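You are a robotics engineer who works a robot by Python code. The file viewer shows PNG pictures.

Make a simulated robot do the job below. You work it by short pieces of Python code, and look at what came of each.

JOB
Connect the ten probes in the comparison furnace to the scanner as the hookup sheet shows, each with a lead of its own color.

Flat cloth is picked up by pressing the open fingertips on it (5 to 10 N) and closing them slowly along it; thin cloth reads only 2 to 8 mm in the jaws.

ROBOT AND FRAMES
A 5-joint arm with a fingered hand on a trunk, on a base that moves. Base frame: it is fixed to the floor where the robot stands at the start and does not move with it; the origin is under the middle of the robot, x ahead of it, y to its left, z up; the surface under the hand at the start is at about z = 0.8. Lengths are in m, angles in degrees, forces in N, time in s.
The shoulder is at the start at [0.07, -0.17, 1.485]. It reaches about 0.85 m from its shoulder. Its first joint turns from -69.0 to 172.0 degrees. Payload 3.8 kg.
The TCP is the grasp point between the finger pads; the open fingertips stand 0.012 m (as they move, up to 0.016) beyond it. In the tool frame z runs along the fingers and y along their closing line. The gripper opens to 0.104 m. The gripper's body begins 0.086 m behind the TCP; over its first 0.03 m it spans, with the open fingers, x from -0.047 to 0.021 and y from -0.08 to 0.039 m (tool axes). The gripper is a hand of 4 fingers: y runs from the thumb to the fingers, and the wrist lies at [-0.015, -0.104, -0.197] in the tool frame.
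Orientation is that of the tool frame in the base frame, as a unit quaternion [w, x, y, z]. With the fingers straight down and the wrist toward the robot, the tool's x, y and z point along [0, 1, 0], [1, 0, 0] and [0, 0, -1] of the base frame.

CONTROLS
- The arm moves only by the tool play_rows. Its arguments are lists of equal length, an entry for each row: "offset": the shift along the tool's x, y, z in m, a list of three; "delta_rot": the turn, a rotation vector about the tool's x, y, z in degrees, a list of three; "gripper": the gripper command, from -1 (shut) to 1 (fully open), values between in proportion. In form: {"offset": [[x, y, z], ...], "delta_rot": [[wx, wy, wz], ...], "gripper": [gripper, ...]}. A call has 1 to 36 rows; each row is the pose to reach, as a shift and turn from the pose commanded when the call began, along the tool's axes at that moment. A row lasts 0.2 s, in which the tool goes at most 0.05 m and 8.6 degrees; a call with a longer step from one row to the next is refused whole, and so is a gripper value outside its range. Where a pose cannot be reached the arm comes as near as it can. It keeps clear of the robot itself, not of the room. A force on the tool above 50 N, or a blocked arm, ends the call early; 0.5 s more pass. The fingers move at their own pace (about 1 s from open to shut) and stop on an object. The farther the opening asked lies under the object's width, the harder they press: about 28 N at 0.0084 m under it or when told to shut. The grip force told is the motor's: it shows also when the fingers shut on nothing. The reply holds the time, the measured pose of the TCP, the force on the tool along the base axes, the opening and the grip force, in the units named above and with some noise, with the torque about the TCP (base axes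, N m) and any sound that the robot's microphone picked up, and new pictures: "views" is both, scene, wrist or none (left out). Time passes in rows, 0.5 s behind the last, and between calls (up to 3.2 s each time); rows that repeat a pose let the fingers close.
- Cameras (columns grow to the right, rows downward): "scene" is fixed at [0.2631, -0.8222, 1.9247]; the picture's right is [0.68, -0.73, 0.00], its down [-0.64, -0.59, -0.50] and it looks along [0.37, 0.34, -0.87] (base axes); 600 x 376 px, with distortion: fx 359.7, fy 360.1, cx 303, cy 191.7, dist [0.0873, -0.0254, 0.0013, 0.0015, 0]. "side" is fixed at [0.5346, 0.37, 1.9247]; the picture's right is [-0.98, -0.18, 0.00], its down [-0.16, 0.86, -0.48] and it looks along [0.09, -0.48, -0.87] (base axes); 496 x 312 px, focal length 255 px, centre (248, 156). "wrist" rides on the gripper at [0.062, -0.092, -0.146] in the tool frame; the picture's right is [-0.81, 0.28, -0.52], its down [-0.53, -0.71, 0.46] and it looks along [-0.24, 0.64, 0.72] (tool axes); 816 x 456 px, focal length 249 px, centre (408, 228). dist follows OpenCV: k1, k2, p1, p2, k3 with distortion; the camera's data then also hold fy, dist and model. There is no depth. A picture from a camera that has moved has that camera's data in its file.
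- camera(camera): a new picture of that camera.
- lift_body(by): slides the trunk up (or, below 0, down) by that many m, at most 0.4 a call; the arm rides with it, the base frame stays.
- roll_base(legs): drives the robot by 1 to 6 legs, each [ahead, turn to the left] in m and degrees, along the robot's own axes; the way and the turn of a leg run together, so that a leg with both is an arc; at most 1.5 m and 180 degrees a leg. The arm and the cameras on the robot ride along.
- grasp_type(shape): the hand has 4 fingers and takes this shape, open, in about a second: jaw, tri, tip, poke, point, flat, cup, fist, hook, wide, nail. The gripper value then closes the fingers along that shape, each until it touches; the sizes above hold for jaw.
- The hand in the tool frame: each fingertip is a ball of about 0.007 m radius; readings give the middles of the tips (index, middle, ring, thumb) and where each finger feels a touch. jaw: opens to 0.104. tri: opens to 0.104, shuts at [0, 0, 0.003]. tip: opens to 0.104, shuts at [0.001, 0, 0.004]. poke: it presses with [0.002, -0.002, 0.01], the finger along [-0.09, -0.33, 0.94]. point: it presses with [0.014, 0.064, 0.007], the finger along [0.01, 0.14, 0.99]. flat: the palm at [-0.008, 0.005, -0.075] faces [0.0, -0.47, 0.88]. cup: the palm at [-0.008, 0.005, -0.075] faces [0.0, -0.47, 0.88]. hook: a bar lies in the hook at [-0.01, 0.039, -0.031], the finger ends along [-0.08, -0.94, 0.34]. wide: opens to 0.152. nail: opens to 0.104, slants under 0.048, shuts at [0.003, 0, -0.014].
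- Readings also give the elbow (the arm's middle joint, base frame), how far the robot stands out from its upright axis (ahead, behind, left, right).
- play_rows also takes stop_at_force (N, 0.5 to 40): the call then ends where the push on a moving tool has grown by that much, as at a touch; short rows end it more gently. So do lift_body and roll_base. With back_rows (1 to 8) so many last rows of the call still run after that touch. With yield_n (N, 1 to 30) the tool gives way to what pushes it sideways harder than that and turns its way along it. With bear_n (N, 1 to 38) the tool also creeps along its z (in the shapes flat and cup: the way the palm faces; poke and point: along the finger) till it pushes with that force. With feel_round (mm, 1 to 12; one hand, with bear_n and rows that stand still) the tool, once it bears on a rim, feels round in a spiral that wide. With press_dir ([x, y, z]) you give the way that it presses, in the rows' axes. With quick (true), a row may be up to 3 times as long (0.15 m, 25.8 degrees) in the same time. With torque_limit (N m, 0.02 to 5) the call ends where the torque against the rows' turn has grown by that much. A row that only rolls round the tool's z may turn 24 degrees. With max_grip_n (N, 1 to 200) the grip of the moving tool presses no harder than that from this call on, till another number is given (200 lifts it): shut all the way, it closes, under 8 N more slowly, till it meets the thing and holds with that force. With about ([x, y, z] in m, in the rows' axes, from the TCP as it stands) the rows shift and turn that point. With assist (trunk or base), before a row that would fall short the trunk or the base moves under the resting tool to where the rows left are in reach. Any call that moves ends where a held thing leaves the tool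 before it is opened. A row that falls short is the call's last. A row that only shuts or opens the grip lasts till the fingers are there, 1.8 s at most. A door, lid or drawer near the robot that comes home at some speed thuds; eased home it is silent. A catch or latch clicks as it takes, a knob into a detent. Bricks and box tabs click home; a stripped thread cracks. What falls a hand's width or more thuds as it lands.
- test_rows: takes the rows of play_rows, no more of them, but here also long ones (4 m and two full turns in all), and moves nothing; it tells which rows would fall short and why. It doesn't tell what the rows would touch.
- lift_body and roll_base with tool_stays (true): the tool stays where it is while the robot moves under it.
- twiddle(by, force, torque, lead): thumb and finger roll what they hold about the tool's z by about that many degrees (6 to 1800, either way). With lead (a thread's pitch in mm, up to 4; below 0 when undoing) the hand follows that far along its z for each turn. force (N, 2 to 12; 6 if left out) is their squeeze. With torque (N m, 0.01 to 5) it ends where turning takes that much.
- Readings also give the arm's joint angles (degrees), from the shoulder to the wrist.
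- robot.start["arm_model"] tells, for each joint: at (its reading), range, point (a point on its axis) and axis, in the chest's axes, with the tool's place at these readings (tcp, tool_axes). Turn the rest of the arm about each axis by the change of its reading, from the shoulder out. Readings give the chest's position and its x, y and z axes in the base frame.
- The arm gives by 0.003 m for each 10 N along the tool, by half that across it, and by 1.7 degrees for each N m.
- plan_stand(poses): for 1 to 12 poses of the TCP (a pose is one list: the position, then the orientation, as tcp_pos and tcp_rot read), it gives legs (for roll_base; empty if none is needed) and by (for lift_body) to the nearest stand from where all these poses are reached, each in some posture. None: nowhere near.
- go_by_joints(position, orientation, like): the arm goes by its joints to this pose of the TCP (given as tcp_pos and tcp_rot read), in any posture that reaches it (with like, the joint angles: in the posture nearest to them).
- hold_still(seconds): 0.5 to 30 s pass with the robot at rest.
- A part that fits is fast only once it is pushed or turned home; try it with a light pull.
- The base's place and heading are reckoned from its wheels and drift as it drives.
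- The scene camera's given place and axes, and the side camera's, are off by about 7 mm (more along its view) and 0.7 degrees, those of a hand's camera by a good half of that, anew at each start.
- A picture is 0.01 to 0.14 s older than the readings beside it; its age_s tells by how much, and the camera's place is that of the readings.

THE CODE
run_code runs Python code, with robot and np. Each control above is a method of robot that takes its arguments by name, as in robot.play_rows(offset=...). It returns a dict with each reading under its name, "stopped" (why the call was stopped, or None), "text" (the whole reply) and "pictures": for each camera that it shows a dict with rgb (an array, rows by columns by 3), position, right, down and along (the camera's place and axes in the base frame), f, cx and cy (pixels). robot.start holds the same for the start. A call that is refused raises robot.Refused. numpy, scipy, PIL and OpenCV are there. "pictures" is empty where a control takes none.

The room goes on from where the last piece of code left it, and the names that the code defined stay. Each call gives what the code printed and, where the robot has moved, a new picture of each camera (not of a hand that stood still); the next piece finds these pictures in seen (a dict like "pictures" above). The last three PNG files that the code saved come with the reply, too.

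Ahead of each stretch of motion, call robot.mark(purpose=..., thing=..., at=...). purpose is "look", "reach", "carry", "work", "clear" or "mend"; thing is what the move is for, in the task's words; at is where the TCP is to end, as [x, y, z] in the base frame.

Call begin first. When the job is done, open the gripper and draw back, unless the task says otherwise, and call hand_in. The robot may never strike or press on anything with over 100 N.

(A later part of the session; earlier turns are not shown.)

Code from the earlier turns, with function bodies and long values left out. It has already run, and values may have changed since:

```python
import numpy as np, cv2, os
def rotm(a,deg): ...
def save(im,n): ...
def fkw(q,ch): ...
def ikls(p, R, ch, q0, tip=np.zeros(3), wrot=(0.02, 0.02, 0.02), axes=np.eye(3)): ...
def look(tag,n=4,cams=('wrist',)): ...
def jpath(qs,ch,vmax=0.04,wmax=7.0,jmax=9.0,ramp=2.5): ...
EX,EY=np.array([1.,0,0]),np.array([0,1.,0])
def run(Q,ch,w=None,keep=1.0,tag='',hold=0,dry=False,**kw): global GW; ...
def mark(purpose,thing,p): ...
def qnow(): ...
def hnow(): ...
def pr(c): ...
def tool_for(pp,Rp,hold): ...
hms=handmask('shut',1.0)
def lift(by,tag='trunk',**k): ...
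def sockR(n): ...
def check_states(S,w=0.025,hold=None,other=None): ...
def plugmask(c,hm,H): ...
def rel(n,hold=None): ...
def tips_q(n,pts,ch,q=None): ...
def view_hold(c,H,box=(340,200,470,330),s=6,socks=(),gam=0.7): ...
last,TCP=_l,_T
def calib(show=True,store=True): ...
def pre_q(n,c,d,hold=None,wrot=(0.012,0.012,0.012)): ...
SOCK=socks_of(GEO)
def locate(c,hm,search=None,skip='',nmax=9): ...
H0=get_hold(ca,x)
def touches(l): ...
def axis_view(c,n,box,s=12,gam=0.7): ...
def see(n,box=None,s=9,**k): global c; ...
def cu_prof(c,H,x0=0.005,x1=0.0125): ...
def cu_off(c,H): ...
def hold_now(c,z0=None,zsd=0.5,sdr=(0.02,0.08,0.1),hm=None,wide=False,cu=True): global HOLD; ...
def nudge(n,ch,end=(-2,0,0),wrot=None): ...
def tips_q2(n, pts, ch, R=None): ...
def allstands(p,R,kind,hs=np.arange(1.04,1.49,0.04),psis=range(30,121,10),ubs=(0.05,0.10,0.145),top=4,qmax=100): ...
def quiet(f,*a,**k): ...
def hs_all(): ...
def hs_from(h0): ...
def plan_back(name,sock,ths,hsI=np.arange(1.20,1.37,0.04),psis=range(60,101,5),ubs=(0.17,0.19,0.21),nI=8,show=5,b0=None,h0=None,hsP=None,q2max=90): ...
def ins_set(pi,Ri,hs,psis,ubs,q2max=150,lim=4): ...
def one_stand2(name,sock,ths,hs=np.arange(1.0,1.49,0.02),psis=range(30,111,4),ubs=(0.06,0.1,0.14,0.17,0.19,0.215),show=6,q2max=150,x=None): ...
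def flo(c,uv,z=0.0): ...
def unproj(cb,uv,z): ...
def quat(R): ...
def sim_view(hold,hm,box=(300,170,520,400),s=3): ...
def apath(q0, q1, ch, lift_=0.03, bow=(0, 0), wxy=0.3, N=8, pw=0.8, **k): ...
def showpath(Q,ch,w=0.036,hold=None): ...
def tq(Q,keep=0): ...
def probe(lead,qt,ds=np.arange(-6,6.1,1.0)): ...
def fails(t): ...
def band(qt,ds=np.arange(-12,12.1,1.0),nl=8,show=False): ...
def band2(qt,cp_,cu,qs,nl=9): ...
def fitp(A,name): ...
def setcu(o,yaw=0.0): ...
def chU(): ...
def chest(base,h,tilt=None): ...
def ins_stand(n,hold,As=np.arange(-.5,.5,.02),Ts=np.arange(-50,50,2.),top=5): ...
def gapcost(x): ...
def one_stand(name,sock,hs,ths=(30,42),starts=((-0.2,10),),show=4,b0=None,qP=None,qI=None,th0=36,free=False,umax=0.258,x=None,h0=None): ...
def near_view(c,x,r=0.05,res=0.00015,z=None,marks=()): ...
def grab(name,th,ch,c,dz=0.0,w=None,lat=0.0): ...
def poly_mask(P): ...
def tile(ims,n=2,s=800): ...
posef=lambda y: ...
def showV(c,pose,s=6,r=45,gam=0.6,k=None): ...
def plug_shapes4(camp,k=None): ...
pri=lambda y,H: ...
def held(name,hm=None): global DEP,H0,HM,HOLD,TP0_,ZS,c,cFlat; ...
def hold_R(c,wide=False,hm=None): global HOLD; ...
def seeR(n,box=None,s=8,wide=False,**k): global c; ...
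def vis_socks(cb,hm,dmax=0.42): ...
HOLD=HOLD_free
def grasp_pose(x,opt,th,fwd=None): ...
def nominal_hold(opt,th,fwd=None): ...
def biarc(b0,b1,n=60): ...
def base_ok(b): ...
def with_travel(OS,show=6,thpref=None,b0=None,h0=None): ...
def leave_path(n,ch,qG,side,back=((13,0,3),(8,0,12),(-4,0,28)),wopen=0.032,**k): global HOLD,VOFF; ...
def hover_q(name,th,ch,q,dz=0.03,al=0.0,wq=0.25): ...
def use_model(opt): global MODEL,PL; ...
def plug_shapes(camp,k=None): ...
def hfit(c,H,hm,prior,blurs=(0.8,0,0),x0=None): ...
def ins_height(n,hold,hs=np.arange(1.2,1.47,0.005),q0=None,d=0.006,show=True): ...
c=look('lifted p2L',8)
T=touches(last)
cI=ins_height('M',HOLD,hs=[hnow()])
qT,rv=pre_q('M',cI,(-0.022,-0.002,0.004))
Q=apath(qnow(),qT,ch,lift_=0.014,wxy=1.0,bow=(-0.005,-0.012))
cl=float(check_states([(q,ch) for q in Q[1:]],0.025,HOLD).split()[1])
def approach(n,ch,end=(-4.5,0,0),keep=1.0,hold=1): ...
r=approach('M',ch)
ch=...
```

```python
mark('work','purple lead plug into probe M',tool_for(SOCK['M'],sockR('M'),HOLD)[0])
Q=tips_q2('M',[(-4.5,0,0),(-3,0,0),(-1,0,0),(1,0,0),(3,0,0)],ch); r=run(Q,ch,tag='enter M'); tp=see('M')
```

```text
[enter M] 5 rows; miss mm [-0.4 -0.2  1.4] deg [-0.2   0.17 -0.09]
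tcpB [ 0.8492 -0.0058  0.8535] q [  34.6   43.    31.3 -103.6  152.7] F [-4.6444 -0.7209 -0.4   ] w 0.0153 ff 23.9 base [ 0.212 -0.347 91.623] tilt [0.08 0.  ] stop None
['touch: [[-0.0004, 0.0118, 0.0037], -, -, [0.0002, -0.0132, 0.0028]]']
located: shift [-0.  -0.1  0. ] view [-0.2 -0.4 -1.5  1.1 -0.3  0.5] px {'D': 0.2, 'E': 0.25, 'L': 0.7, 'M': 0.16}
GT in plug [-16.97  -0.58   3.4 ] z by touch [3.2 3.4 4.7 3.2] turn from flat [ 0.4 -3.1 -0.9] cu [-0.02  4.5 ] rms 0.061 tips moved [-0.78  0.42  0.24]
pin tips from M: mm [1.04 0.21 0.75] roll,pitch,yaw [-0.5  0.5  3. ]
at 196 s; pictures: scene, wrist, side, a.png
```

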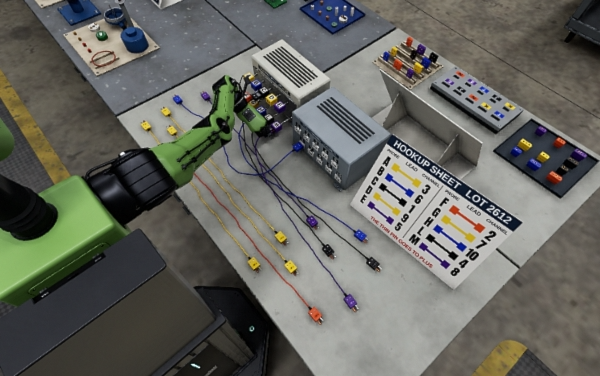

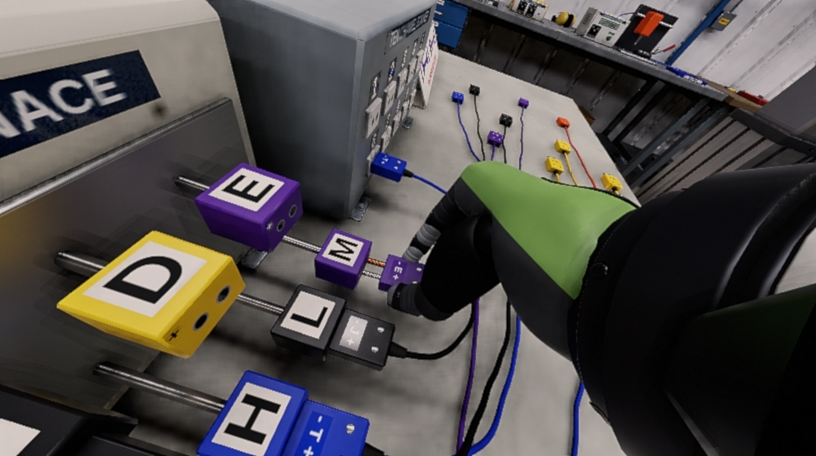

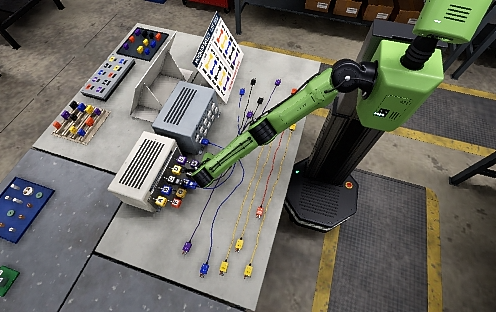

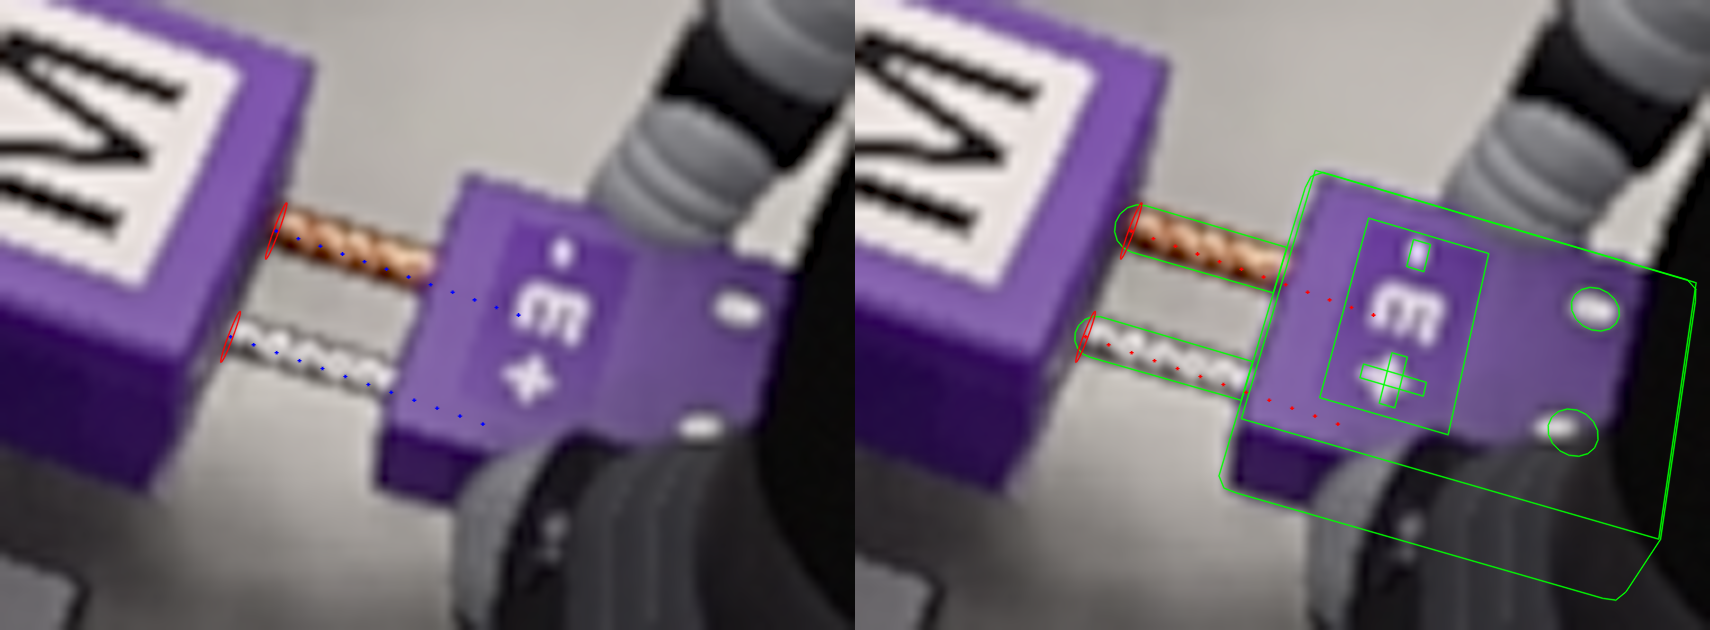

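```python
def shift_q(q0,n,ds,ch):
    p,R=fkw(q0,ch)[2:]; tip=HOLD[0]+HOLD[1]@[0.0145,0,0]; q=q0; Q=[]
    for d in ds: q=ikls(p+sockR(n)@np.array(d)/1000,R,ch,q,tip=tip,wrot=(0.012,0.025,0.025))[0]; Q.append(q)
    return Q
QL=Q[-1]; Q=shift_q(QL,'M',[(-2,-0.2,-0.9),(-2,-0.3,-1.4),(-0.5,-0.3,-1.4),(1,-0.3,-1.4)],ch); r=run(Q,ch,tag='enter M'); tp=see('M')
```

```text
[enter M] 4 rows; miss mm [-0.6 -0.3 -1.6] deg [-0.06 -0.17 -0.16]
tcpB [ 0.85   -0.0062  0.8492] q [  34.4   42.9   31.  -103.   153.2] F [-2.4614 -1.0915  0.4   ] w 0.0149 ff 24.8 base [ 0.212 -0.348 91.647] tilt [ 0.06 -0.01] stop None
['touch: [[0.0044, 0.0127, 0.0048], -, -, [-0.0015, -0.0118, 0.0024]]']
located: shift [ 0.1 -0.1  0. ] view [ 0.2 -0.7 -0.6 -0.6  0.1  1.3] px {'D': 0.19, 'E': 0.22, 'L': 0.91}
GT in plug [-15.28  -0.01   3.56] z by touch [3.2 3.4 4.7 3.2 4.6] turn from flat [ 0.8 -0.8  1.5] cu [-0.12  4.3 ] rms 0.054 tips moved [-1.89  0.72 -1.37]
pin tips from M: mm [ 0.49 -0.02 -3.66] roll,pitch,yaw [0.2 2.5 5.4]
at 197 s; pictures: scene, wrist, side, a.png
```

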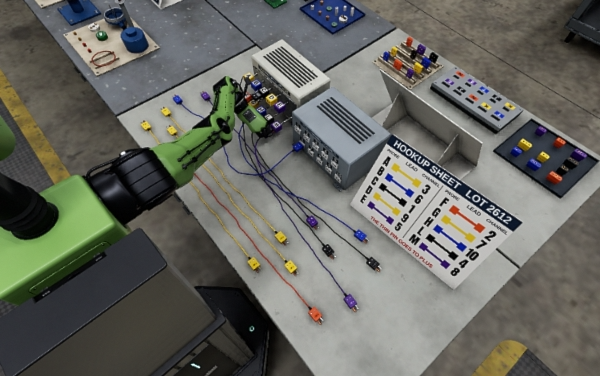

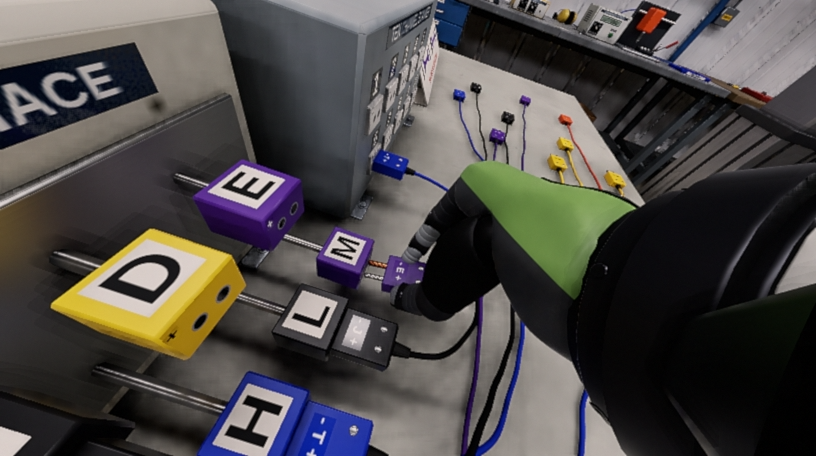

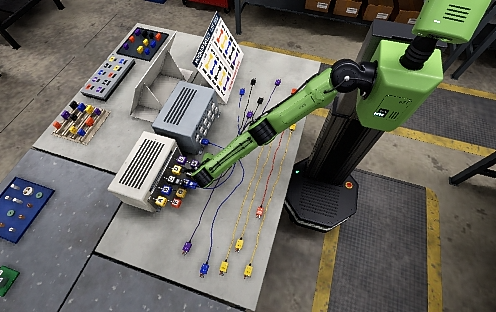

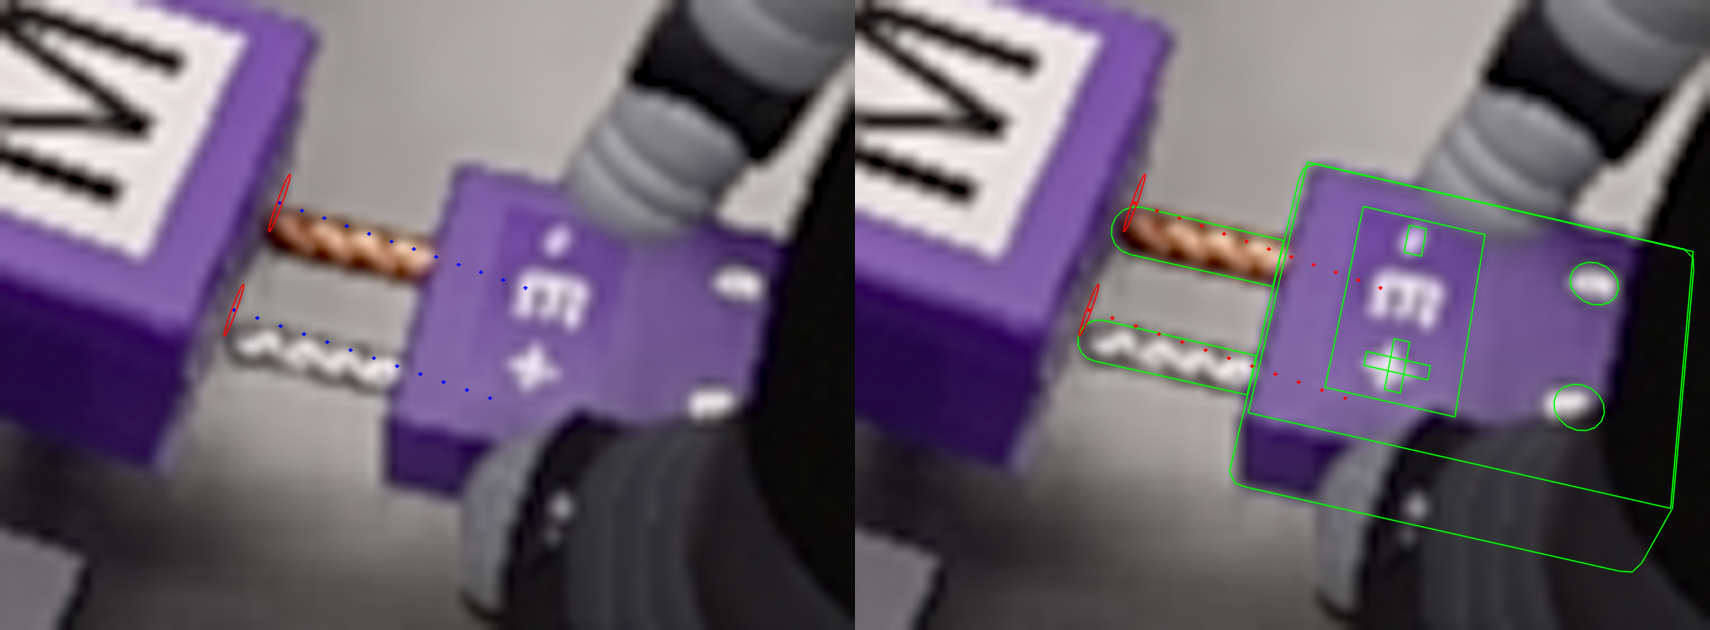

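```python
mark('mend','purple lead plug at probe M',tool_for(SOCK['M']-[0.018,0,0],sockR('M'),HOLD)[0])
QL=Q[-1]; Q=shift_q(QL,'M',[(-3,0,0.1),(-5.5,0,0.7),(-6.5,0,1.5),(-6.5,0,1.8)],ch); r=run(Q,ch,tag='back off M',hold=2); tp=see('M'); ch=calib(); T=touches(last); print((((T-HOLD[0])@HOLD[1])*1000).round(1))
```

```text
[back off M] 6 rows; miss mm [ 0.7  0.5 -0.9] deg [ 0.07 -0.15 -0.05]
tcpB [ 0.8448 -0.0052  0.8517] q [  33.4   42.7   33.6 -105.3  153.4] F [-0.2346 -0.4415 -0.9   ] w 0.0157 ff 12.4 base [ 0.213 -0.348 91.686] tilt [0.13 0.01] stop None
['mean force: [0.07, 0.22, -0.31]', 'touch: [[0.0005, 0.0124, 0.0044], -, -, [0.0045, -0.0129, 0.0026]]']
located: shift [ 0.  -0.1  0. ] view [ 0.1 -1.  -0.3 -0.2 -0.4  1.1] px {'D': 0.21, 'E': 0.29, 'L': 0.7, 'M': 0.06}
GT in plug [-17.97   0.28   3.37] z by touch [3.2 3.4 4.7 3.2 4.6 2. ] turn from flat [  2.7   0.5 -13.6] cu [-0.02  4.7 ] rms 0.058 tips moved [ 1.43 -8.61 -0.6 ]
pin tips from M: mm [-2.42 -7.89 -1.5 ] roll,pitch,yaw [ 0.9  3.7 -9.7]
calib dp [ 0.2 -0.3 -0.2] dr [-0.1 -0.   0.1] err 1.4 bias [ 0.2 -0.2  0.2 -0.   0.2]
[[-15.6 -11.9   3.8]
 [-15.8  13.7   4.8]]
at 199 s; pictures: scene, wrist, side, a.png
```

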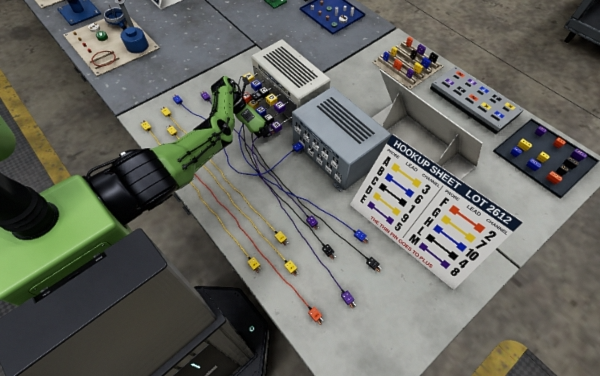

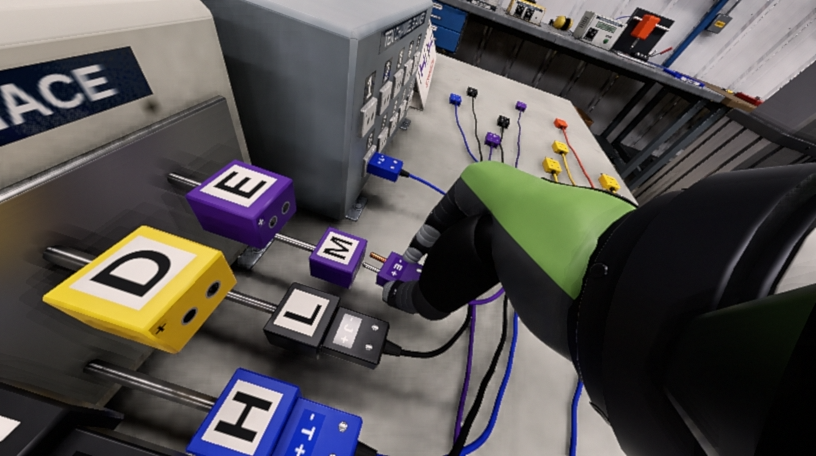

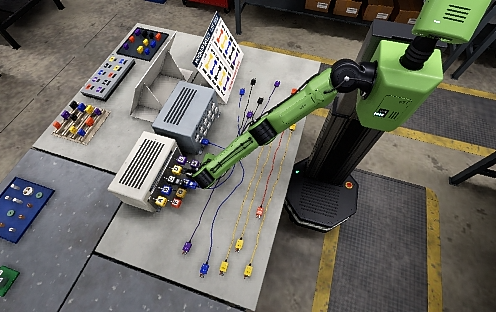

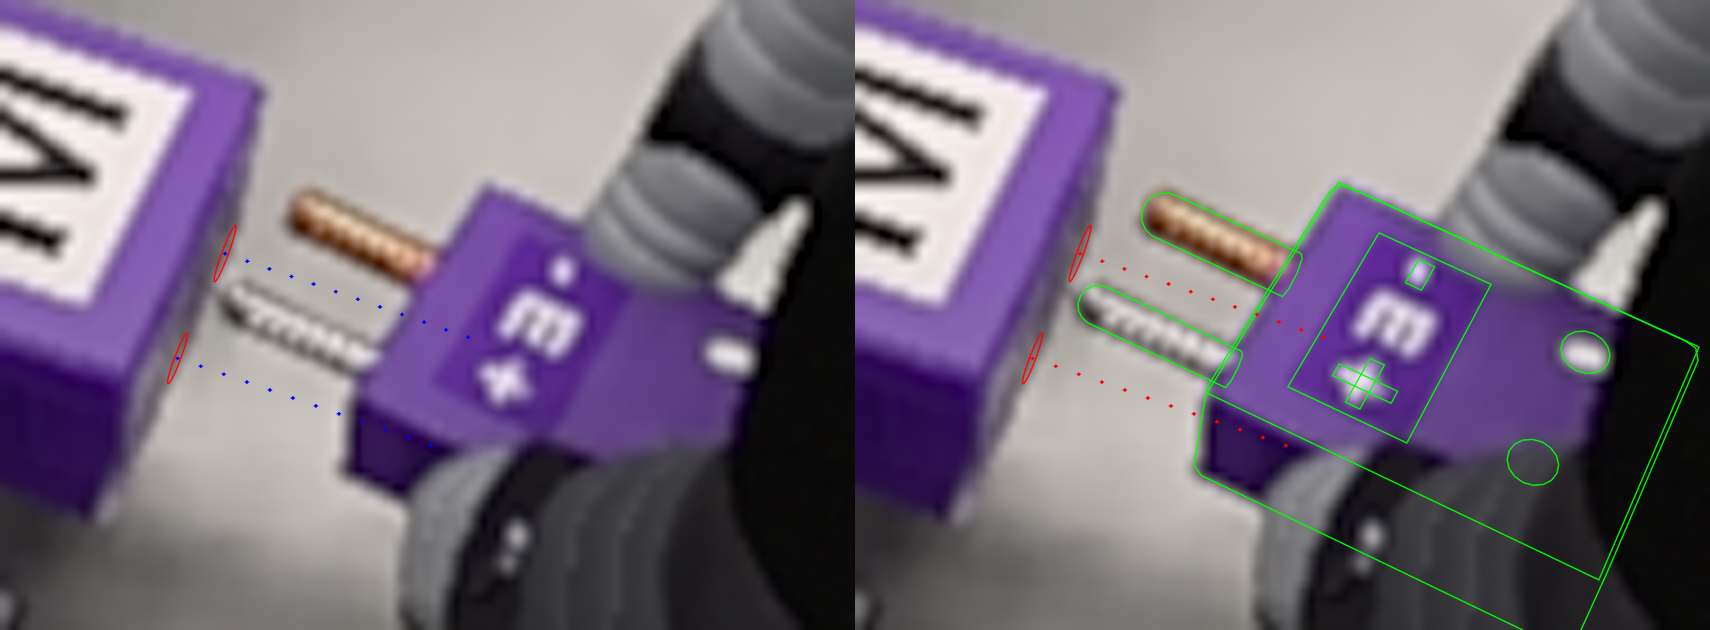

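```python
q0=qnow(); Qa,rv=tips_q('M',[(-4,0,0)],ch); print(rv.round(1),Qa[0].round(),check_states([(Qa[0],ch)],0.025,None))
Q=jpath([q0,Qa[0]],ch,vmax=0.006,wmax=3,jmax=4,ramp=2); r=run(Q,ch,tag='nudge M',hold=2)
if r is not None: tp=see('M'); ch=calib(); T=touches(last); print((((T-HOLD[0])@HOLD[1])*1000).round(1))
```

```text
[0.4 0.  0. ] [  23.   43.   50. -107.  152.] gear 0.007 plug L bench 0.040 arm 0.19
[nudge M] 9 rows; miss mm [ 0.3 -1.  -0.7] deg [0.07 0.02 0.16]
tcpB [ 0.8425 -0.0041  0.8503] q [  22.5   42.7   50.1 -107.2  151.9] F [-0.0213 -0.5095 -0.6   ] w 0.0152 ff 12.5 base [ 0.213 -0.349 91.72 ] tilt [0.12 0.  ] stop None
['mean force: [-0.67, 0.17, -0.31]', 'touch: [[0.003, 0.0128, 0.0048], -, -, [0.0008, -0.0119, 0.0026]]']
located: shift [-0.  0.  0.] view [ 0.   0.2 -0.4 -0.2 -0.2  0.1] px {'D': 0.45, 'E': 0.14, 'H': 0.72, 'L': 0.55, 'M': 0.02, '1': 0.13}
GT in plug [-17.76   0.54   3.38] z by touch [3.2 3.4 4.7 3.2 4.6 2.  3.5] turn from flat [ 0.8 -2.3 -0.5] cu [0.13 4.8 ] rms 0.057 tips moved [-0.8   7.05  1.43]
pin tips from M: mm [-4.97  7.26  0.72] roll,pitch,yaw [-1.2 -2.7 13.3]
calib dp [-0.3  0.3  0.8] dr [-0.1 -0.1 -0. ] err 1.1 bias [ 0.1 -0.2  0.1  0.2  0.1]
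[[-15.8 -12.5   3.8]
 [-16.1  12.4   3.9]]
at 201 s; pictures: scene, wrist, side, a.png
```

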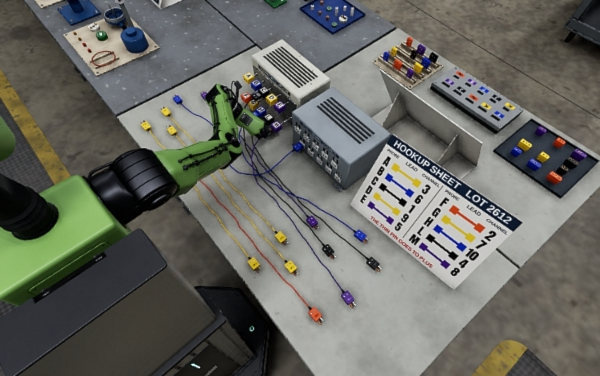

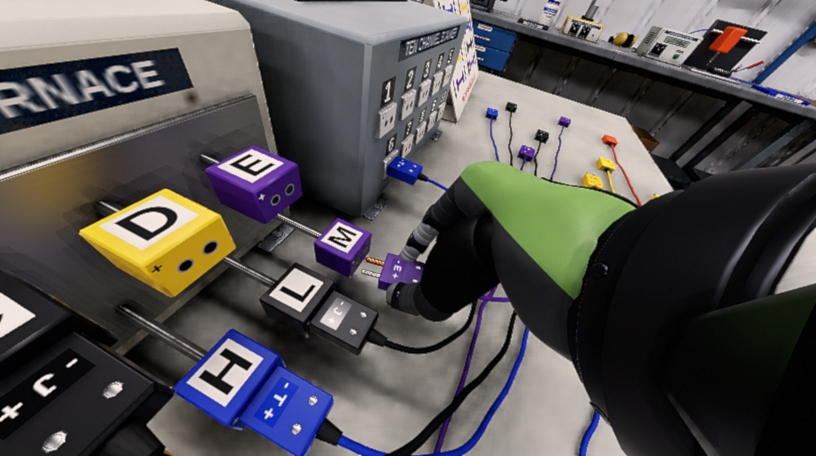

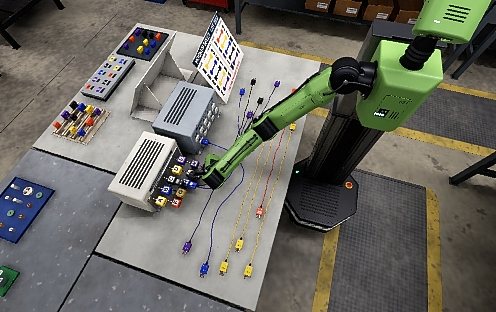

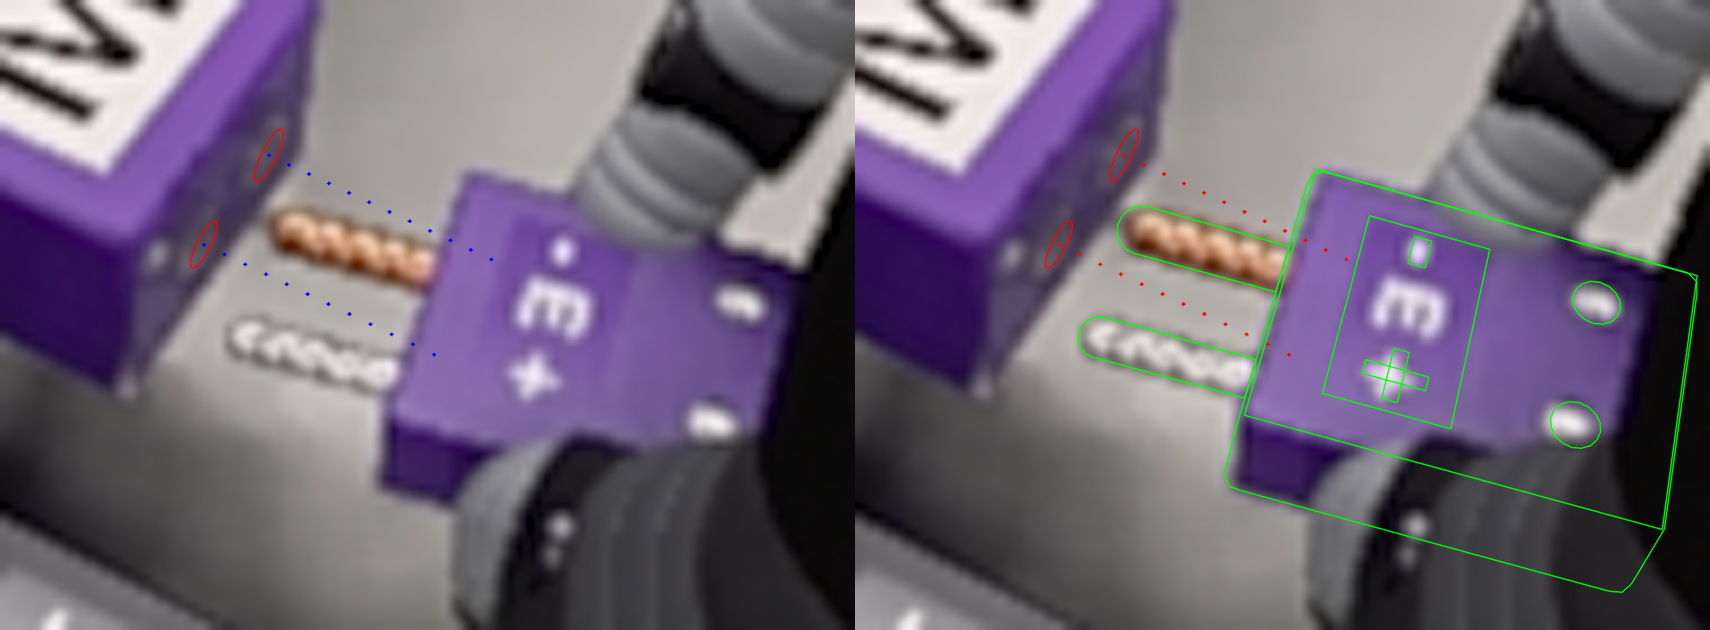

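```python
q0=qnow(); Qa,rv=tips_q('M',[(-3.8,0,0)],ch); print(rv.round(1),Qa[0].round())
Q=jpath([q0,Qa[0]],ch,vmax=0.006,wmax=3,jmax=4,ramp=2); r=run(Q,ch,tag='nudge M',hold=2)
if r is not None: tp=see('M'); ch=calib(); T=touches(last); print((((T-HOLD[0])@HOLD[1])*1000).round(1))
```

```text
[0.8 0.  0.1] [  36.   42.   29. -103.  157.]
[nudge M] 10 rows; miss mm [ 1.  -0.4 -0.8] deg [-0.2  -0.14 -0.03]
tcpB [ 0.8442 -0.0042  0.8503] q [  35.6   42.4   30.3 -104.2  156.8] F [-0.1413 -1.0344  0.2   ] w 0.015 ff 12.6 base [ 0.213 -0.349 91.72 ] tilt [0.12 0.01] stop None
['mean force: [0.48, -0.25, -0.27]', 'touch: [[0.003, 0.0131, 0.0048], -, -, [0.0029, -0.0122, 0.0038]]']
located: shift [-0.1 -0.   0. ] view [-0.4 -0.2  0.1  0.6  0.4 -0.1] px {'D': 0.14, 'E': 0.28, 'L': 0.76, 'M': 0.17}
GT in plug [-18.51   0.44   3.39] z by touch [3.2 3.4 4.7 3.2 4.6 2.  3.5 3.4] turn from flat [ 0.8  0.3 -5.7] cu [-0.02  4.7 ] rms 0.052 tips moved [ 0.38 -2.94 -1.48]
pin tips from M: mm [-3.01 -3.65 -1.77] roll,pitch,yaw [ 0.5  2.5 -5.2]
calib dp [-0.7  1.2  1.1] dr [ 0.   0.1 -0. ] err 2.4 bias [-0.2 -0.2  0.3  0.2  0.2]
[[-15.4 -12.7   4. ]
 [-15.6  12.6   3.6]]
at 203 s; pictures: scene, wrist, side, a.png
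```

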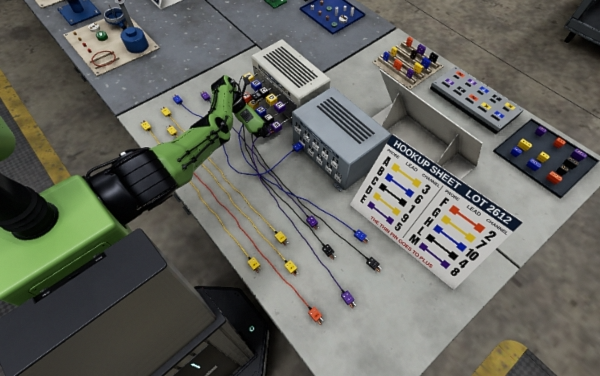

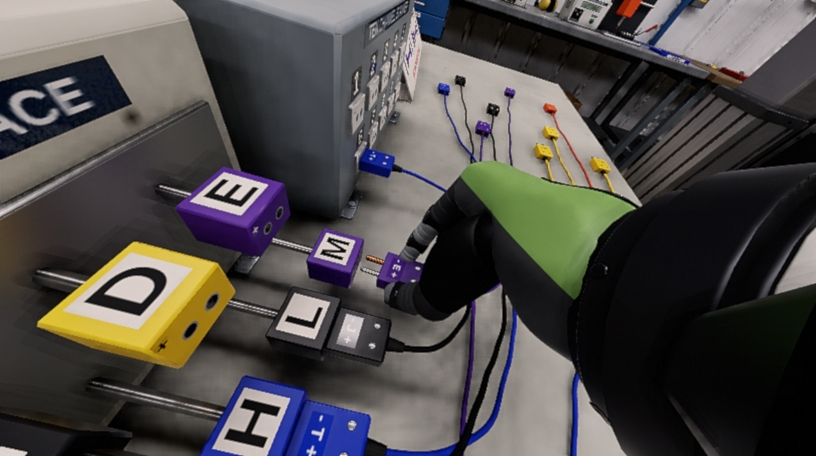

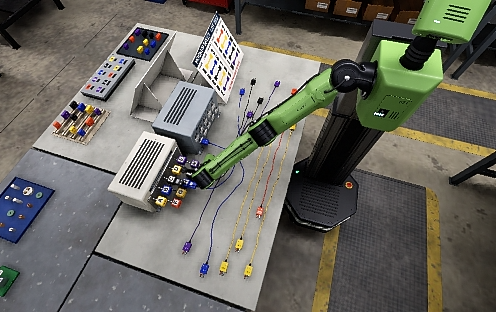

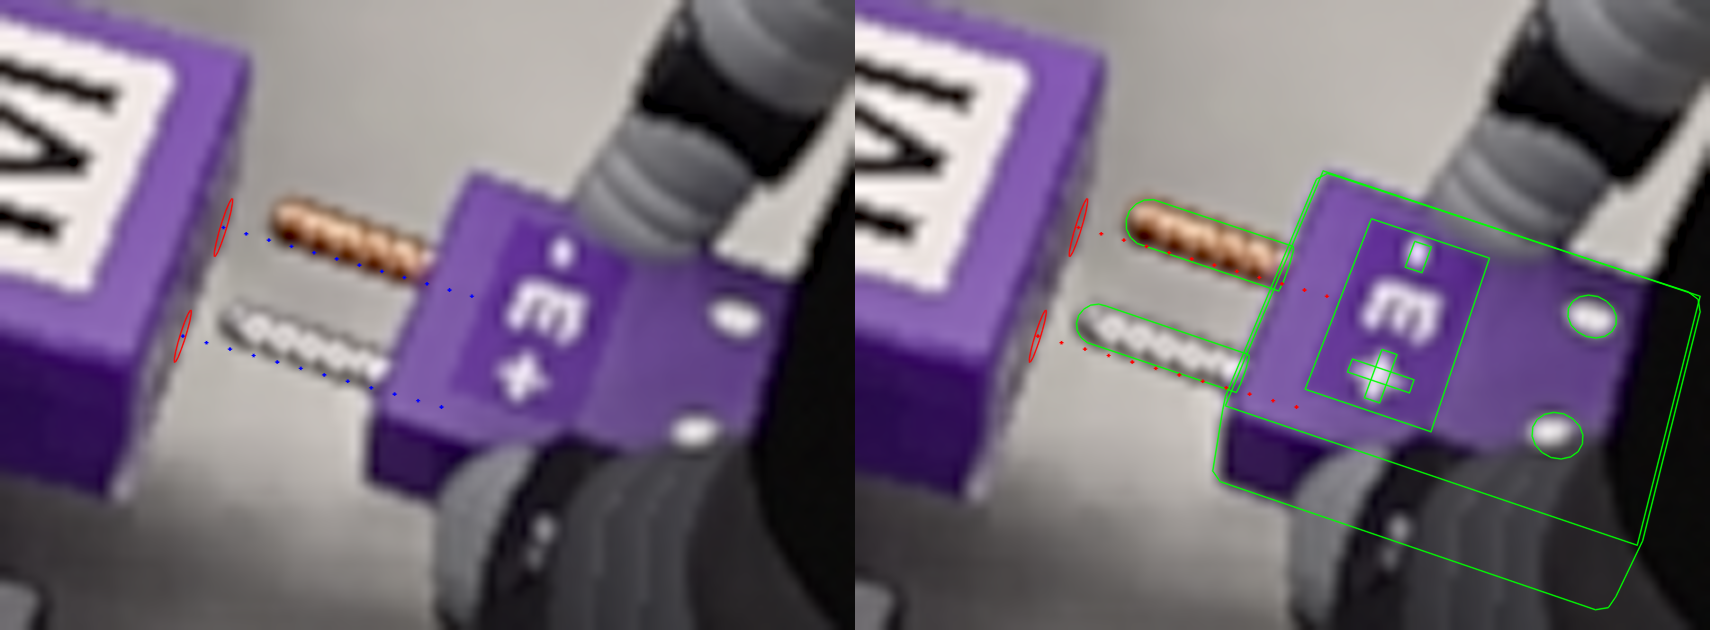

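```python
Q=shift_q(qnow(),'M',[(0,0.8,0.3),(0.1,2.0,0.8),(0.2,3.0,1.2),(0.3,3.4,1.4)],ch); r=run(Q,ch,tag='nudge M',hold=2)
if r is not None: tp=see('M'); ch=calib(); T=touches(last); print((((T-HOLD[0])@HOLD[1])*1000).round(1))
```

```text
[nudge M] 6 rows; miss mm [-1.5 -0.1 -0.2] deg [-0.01  0.1  -0.07]
tcpB [ 0.8429 -0.0011  0.8516] q [  36.2   42.4   29.9 -104.   156.7] F [-1.0654  0.3389 -0.4   ] w 0.0162 ff 12.6 base [ 0.213 -0.349 91.722] tilt [0.13 0.01] stop None
['mean force: [0.16, -0.23, -0.19]', 'touch: [[0.0027, 0.0121, 0.0044], -, -, [0.0046, -0.012, 0.0029]]']
located: shift [0.1 0.  0. ] view [ 0.5 -0.   0.2  0.6 -0.2  0.3] px {'D': 0.13, 'E': 0.29, 'L': 0.64, 'M': 0.16}
GT in plug [-19.41   0.02   3.29] z by touch [3.2 3.4 4.7 3.2 4.6 2.  3.5 3.4 2.3] turn from flat [  3.   -0.3 -16. ] cu [-0.02  4.9 ] rms 0.063 tips moved [ 0.39 -5.49  0.27]
pin tips from M: mm [-3.26 -5.6  -0.38] roll,pitch,yaw [  3.    2.1 -15.5]
calib dp [0.3 1.1 1.7] dr [ 0.  -0.   0.1] err 2.2 bias [-0.1 -0.3  0.2  0.1  0.3]
[[-14.6 -11.4   4.5]
 [-17.5  12.7   4.5]]
at 205 s; pictures: scene, wrist, side, a.png
```

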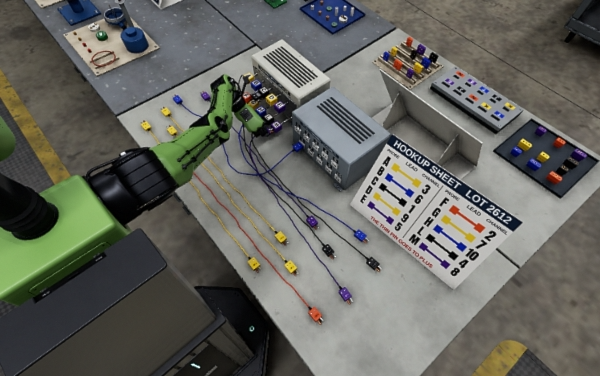

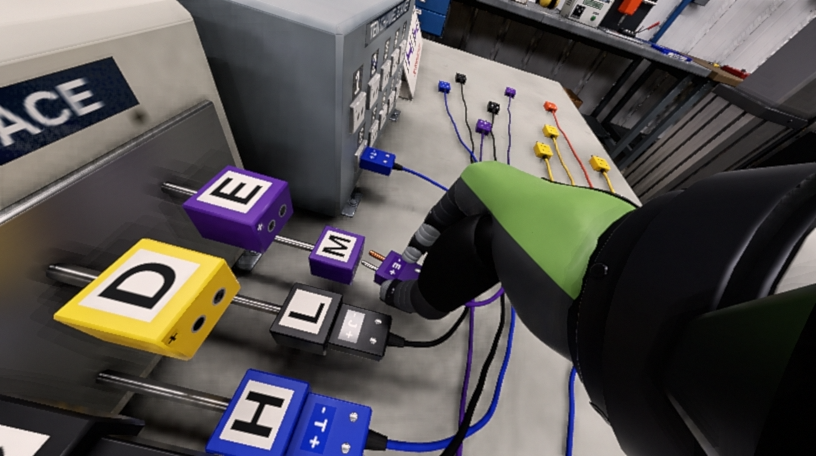

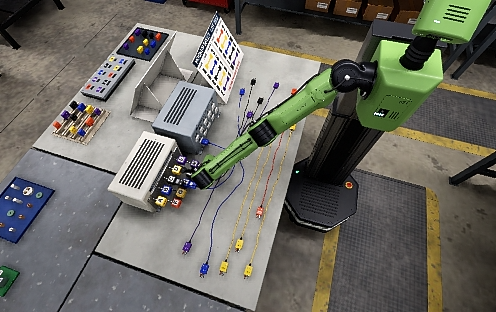

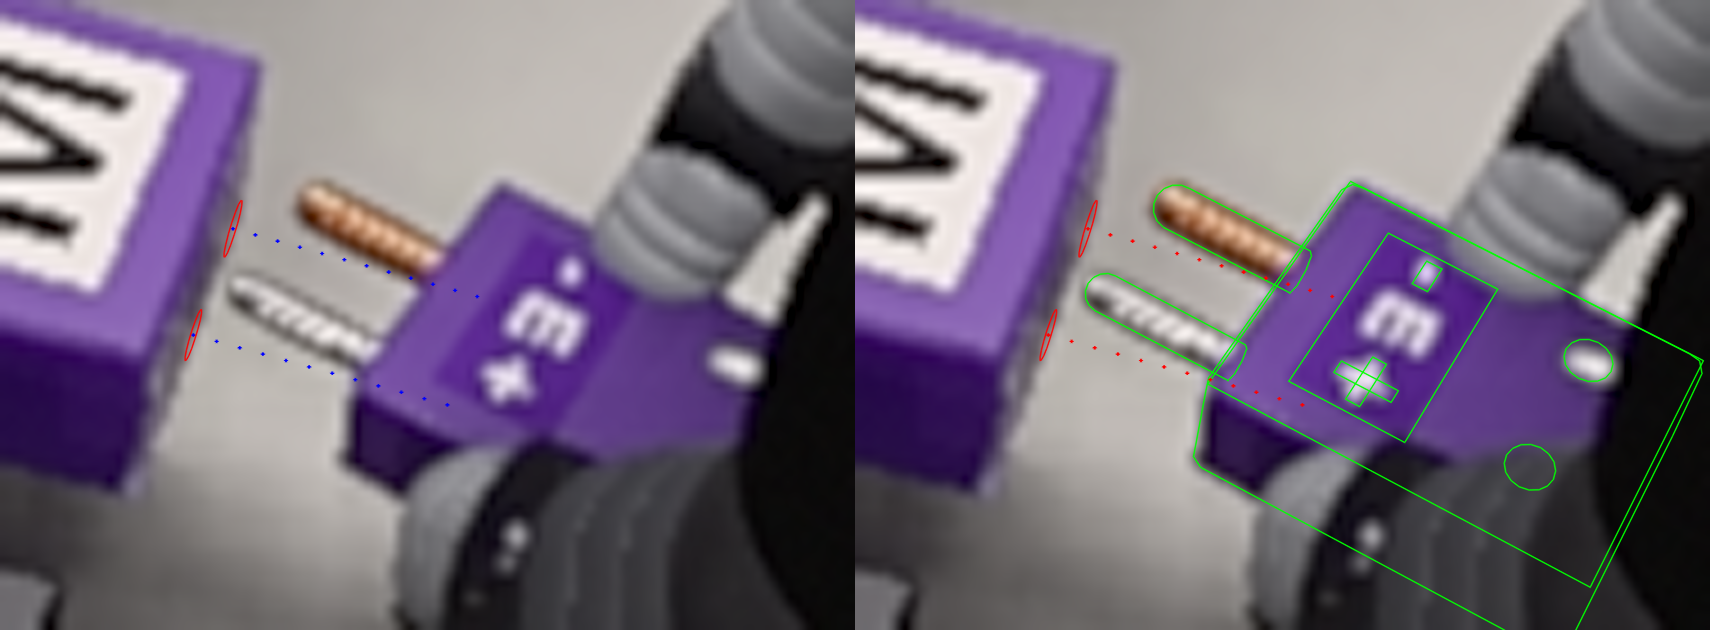

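```python
q0=qnow(); r=run([q0,q0,q0],ch,tag='steady grip',max_grip_n=10); tp=see('M',wide=True); T=touches(last); print((((T-HOLD[0])@HOLD[1])*1000).round(1),last['fingertips'])
```

```text
[steady grip] 3 rows; miss mm [ 0.1  0.  -0. ] deg [ 0.01 -0.   -0.01]
tcpB [ 0.8431 -0.001   0.8516] q [  36.2   42.4   29.9 -104.   156.7] F [-0.1976 -0.031   0.1   ] w 0.0158 ff 4.7 base [ 0.213 -0.349 91.724] tilt [0.13 0.01] stop None
['mean force: [-0.01, -0.22, -0.25]', 'touch: [[-0.0005, 0.0125, 0.0037], -, -, [0.0017, -0.0126, 0.004]]']
located: shift [0. 0. 0.] view [ 0.4 -0.   0.3  0.5 -0.   0.3] px {'D': 0.13, 'E': 0.28, 'L': 0.65, 'M': 0.15}
GT in plug [-17.05  -0.33   3.32] z by touch [3.2 3.4 4.7 3.2 4.6 2.  3.5 3.4 2.3 3.7] turn from flat [ 1.   0.8 -9.8] cu [-0.02  4.7 ] rms 0.054 tips moved [-2.62  3.56 -0.6 ]
pin tips from M: mm [-4.83 -1.43 -0.66] roll,pitch,yaw [ 1.1  3.1 -9.4]
[[-16.7 -12.8   3.6]
 [-16.1  12.4   2.9]] [[-0.0004, 0.0152, 0.0044], [-0.0092, -0.003, -0.0585], [-0.0251, -0.0039, -0.0649], [0.0019, -0.0193, 0.003]]
at 206 s; pictures: scene, wrist, side, a.png
```

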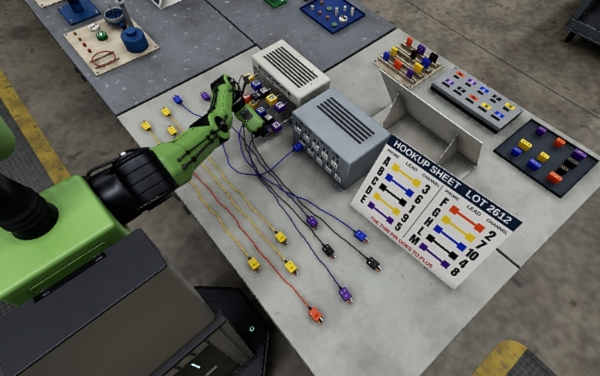

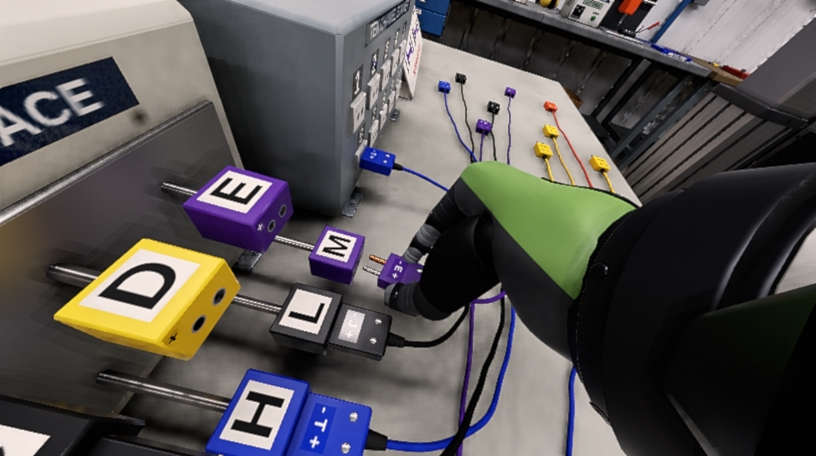

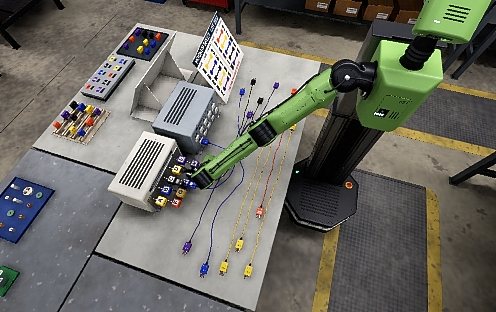

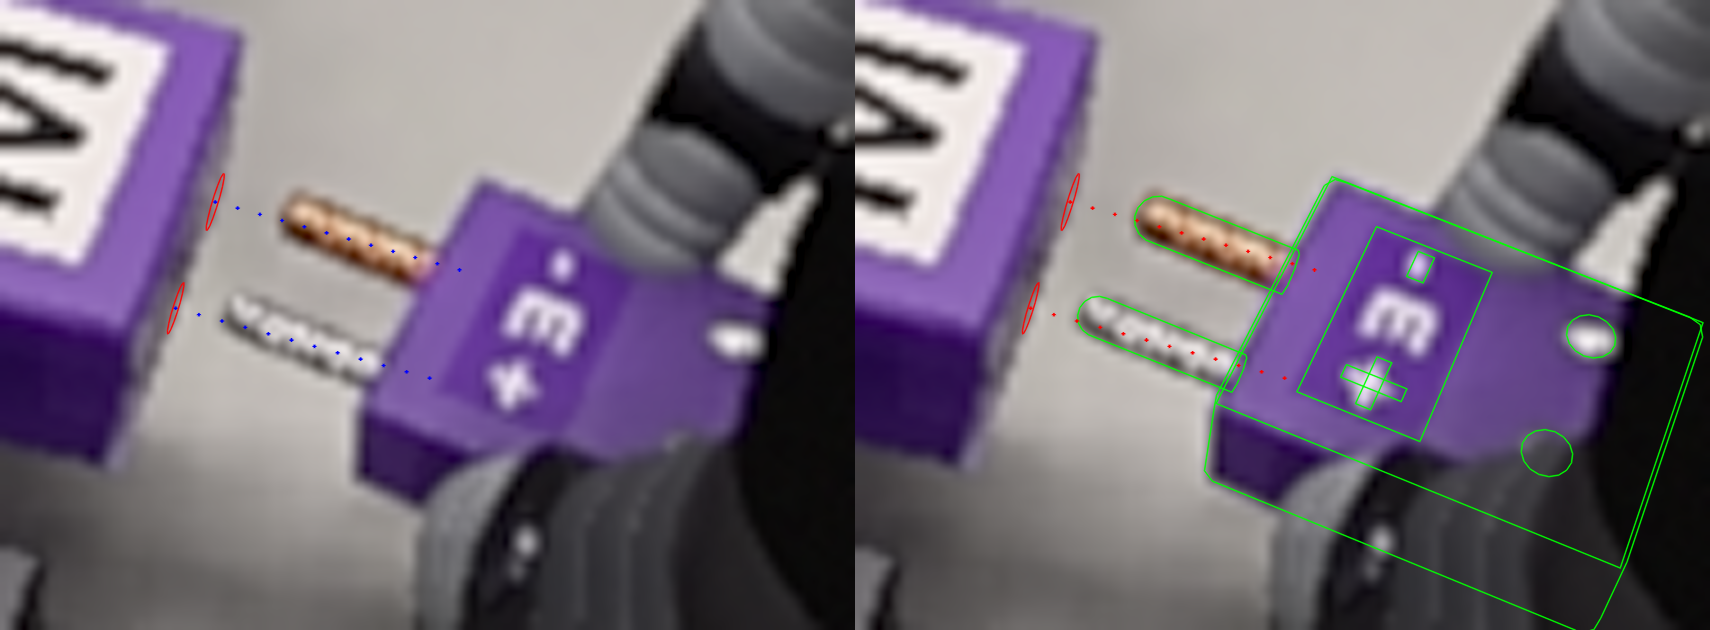

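```python
ch=calib(); q0=qnow(); Qa,rv=tips_q('M',[(-4.0,0,0)],ch); print(rv.round(1),Qa[0].round())
Q=jpath([q0,Qa[0]],ch,vmax=0.006,wmax=3,jmax=4,ramp=2); r=run(Q,ch,tag='nudge M',hold=2)
if r is not None: tp=see('M'); ch=calib(); T=touches(last); print((((T-HOLD[0])@HOLD[1])*1000).round(1),last['fingertips'])
```

```text
calib dp [0.6 0.9 1.5] dr [ 0.  -0.   0.1] err 1.9 bias [-0.1 -0.3  0.3  0.   0.3]
[-0.7 -0.1 -0. ] [  25.   42.   46. -106.  154.]
[nudge M] 9 rows; miss mm [0.2 1.1 0.4] deg [0.02 0.07 0.1 ]
tcpB [ 0.8434 -0.0036  0.8507] q [  25.1   42.5   46.2 -107.   154.3] F [-0.151  -0.3274 -0.9   ] w 0.0146 ff 4.7 base [ 0.213 -0.349 91.727] tilt [0.12 0.01] stop None
['mean force: [0.11, -0.22, -0.8]', 'touch: [[0.0002, 0.013, 0.005], -, -, [0.0013, -0.0129, 0.0035]]']
located: shift [ 0.  -0.1 -0. ] view [ 0.2 -0.9 -0.1  0.3 -1.1 -1.2] px {'D': 0.43, 'E': 0.11, 'H': 0.63, 'L': 0.59, 'M': 0.13, '1': 0.13}
GT in plug [-16.55  -0.25   3.36] z by touch [3.2 3.4 4.7 3.2 4.6 2.  3.5 3.4 2.3 3.7 3.8] turn from flat [ 1.   2.6 -7.8] cu [0.13 4.8 ] rms 0.052 tips moved [-0.65  0.98 -1.03]
pin tips from M: mm [-4.49  1.09 -1.11] roll,pitch,yaw [-0.9  1.8  2. ]
calib dp [0.1 0.2 1.3] dr [ 0.  -0.1 -0. ] err 1.6 bias [ 0.  -0.2  0.1  0.1  0.1]
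[[-15.4 -13.3   2.7]
 [-15.7  12.7   3.3]] [[-0.0001, 0.0148, 0.0057], [-0.0078, -0.0032, -0.0573], [-0.0246, -0.0047, -0.0626], [0.0009, -0.0193, 0.0036]]
at 208 s; pictures: scene, wrist, side, a.png
```

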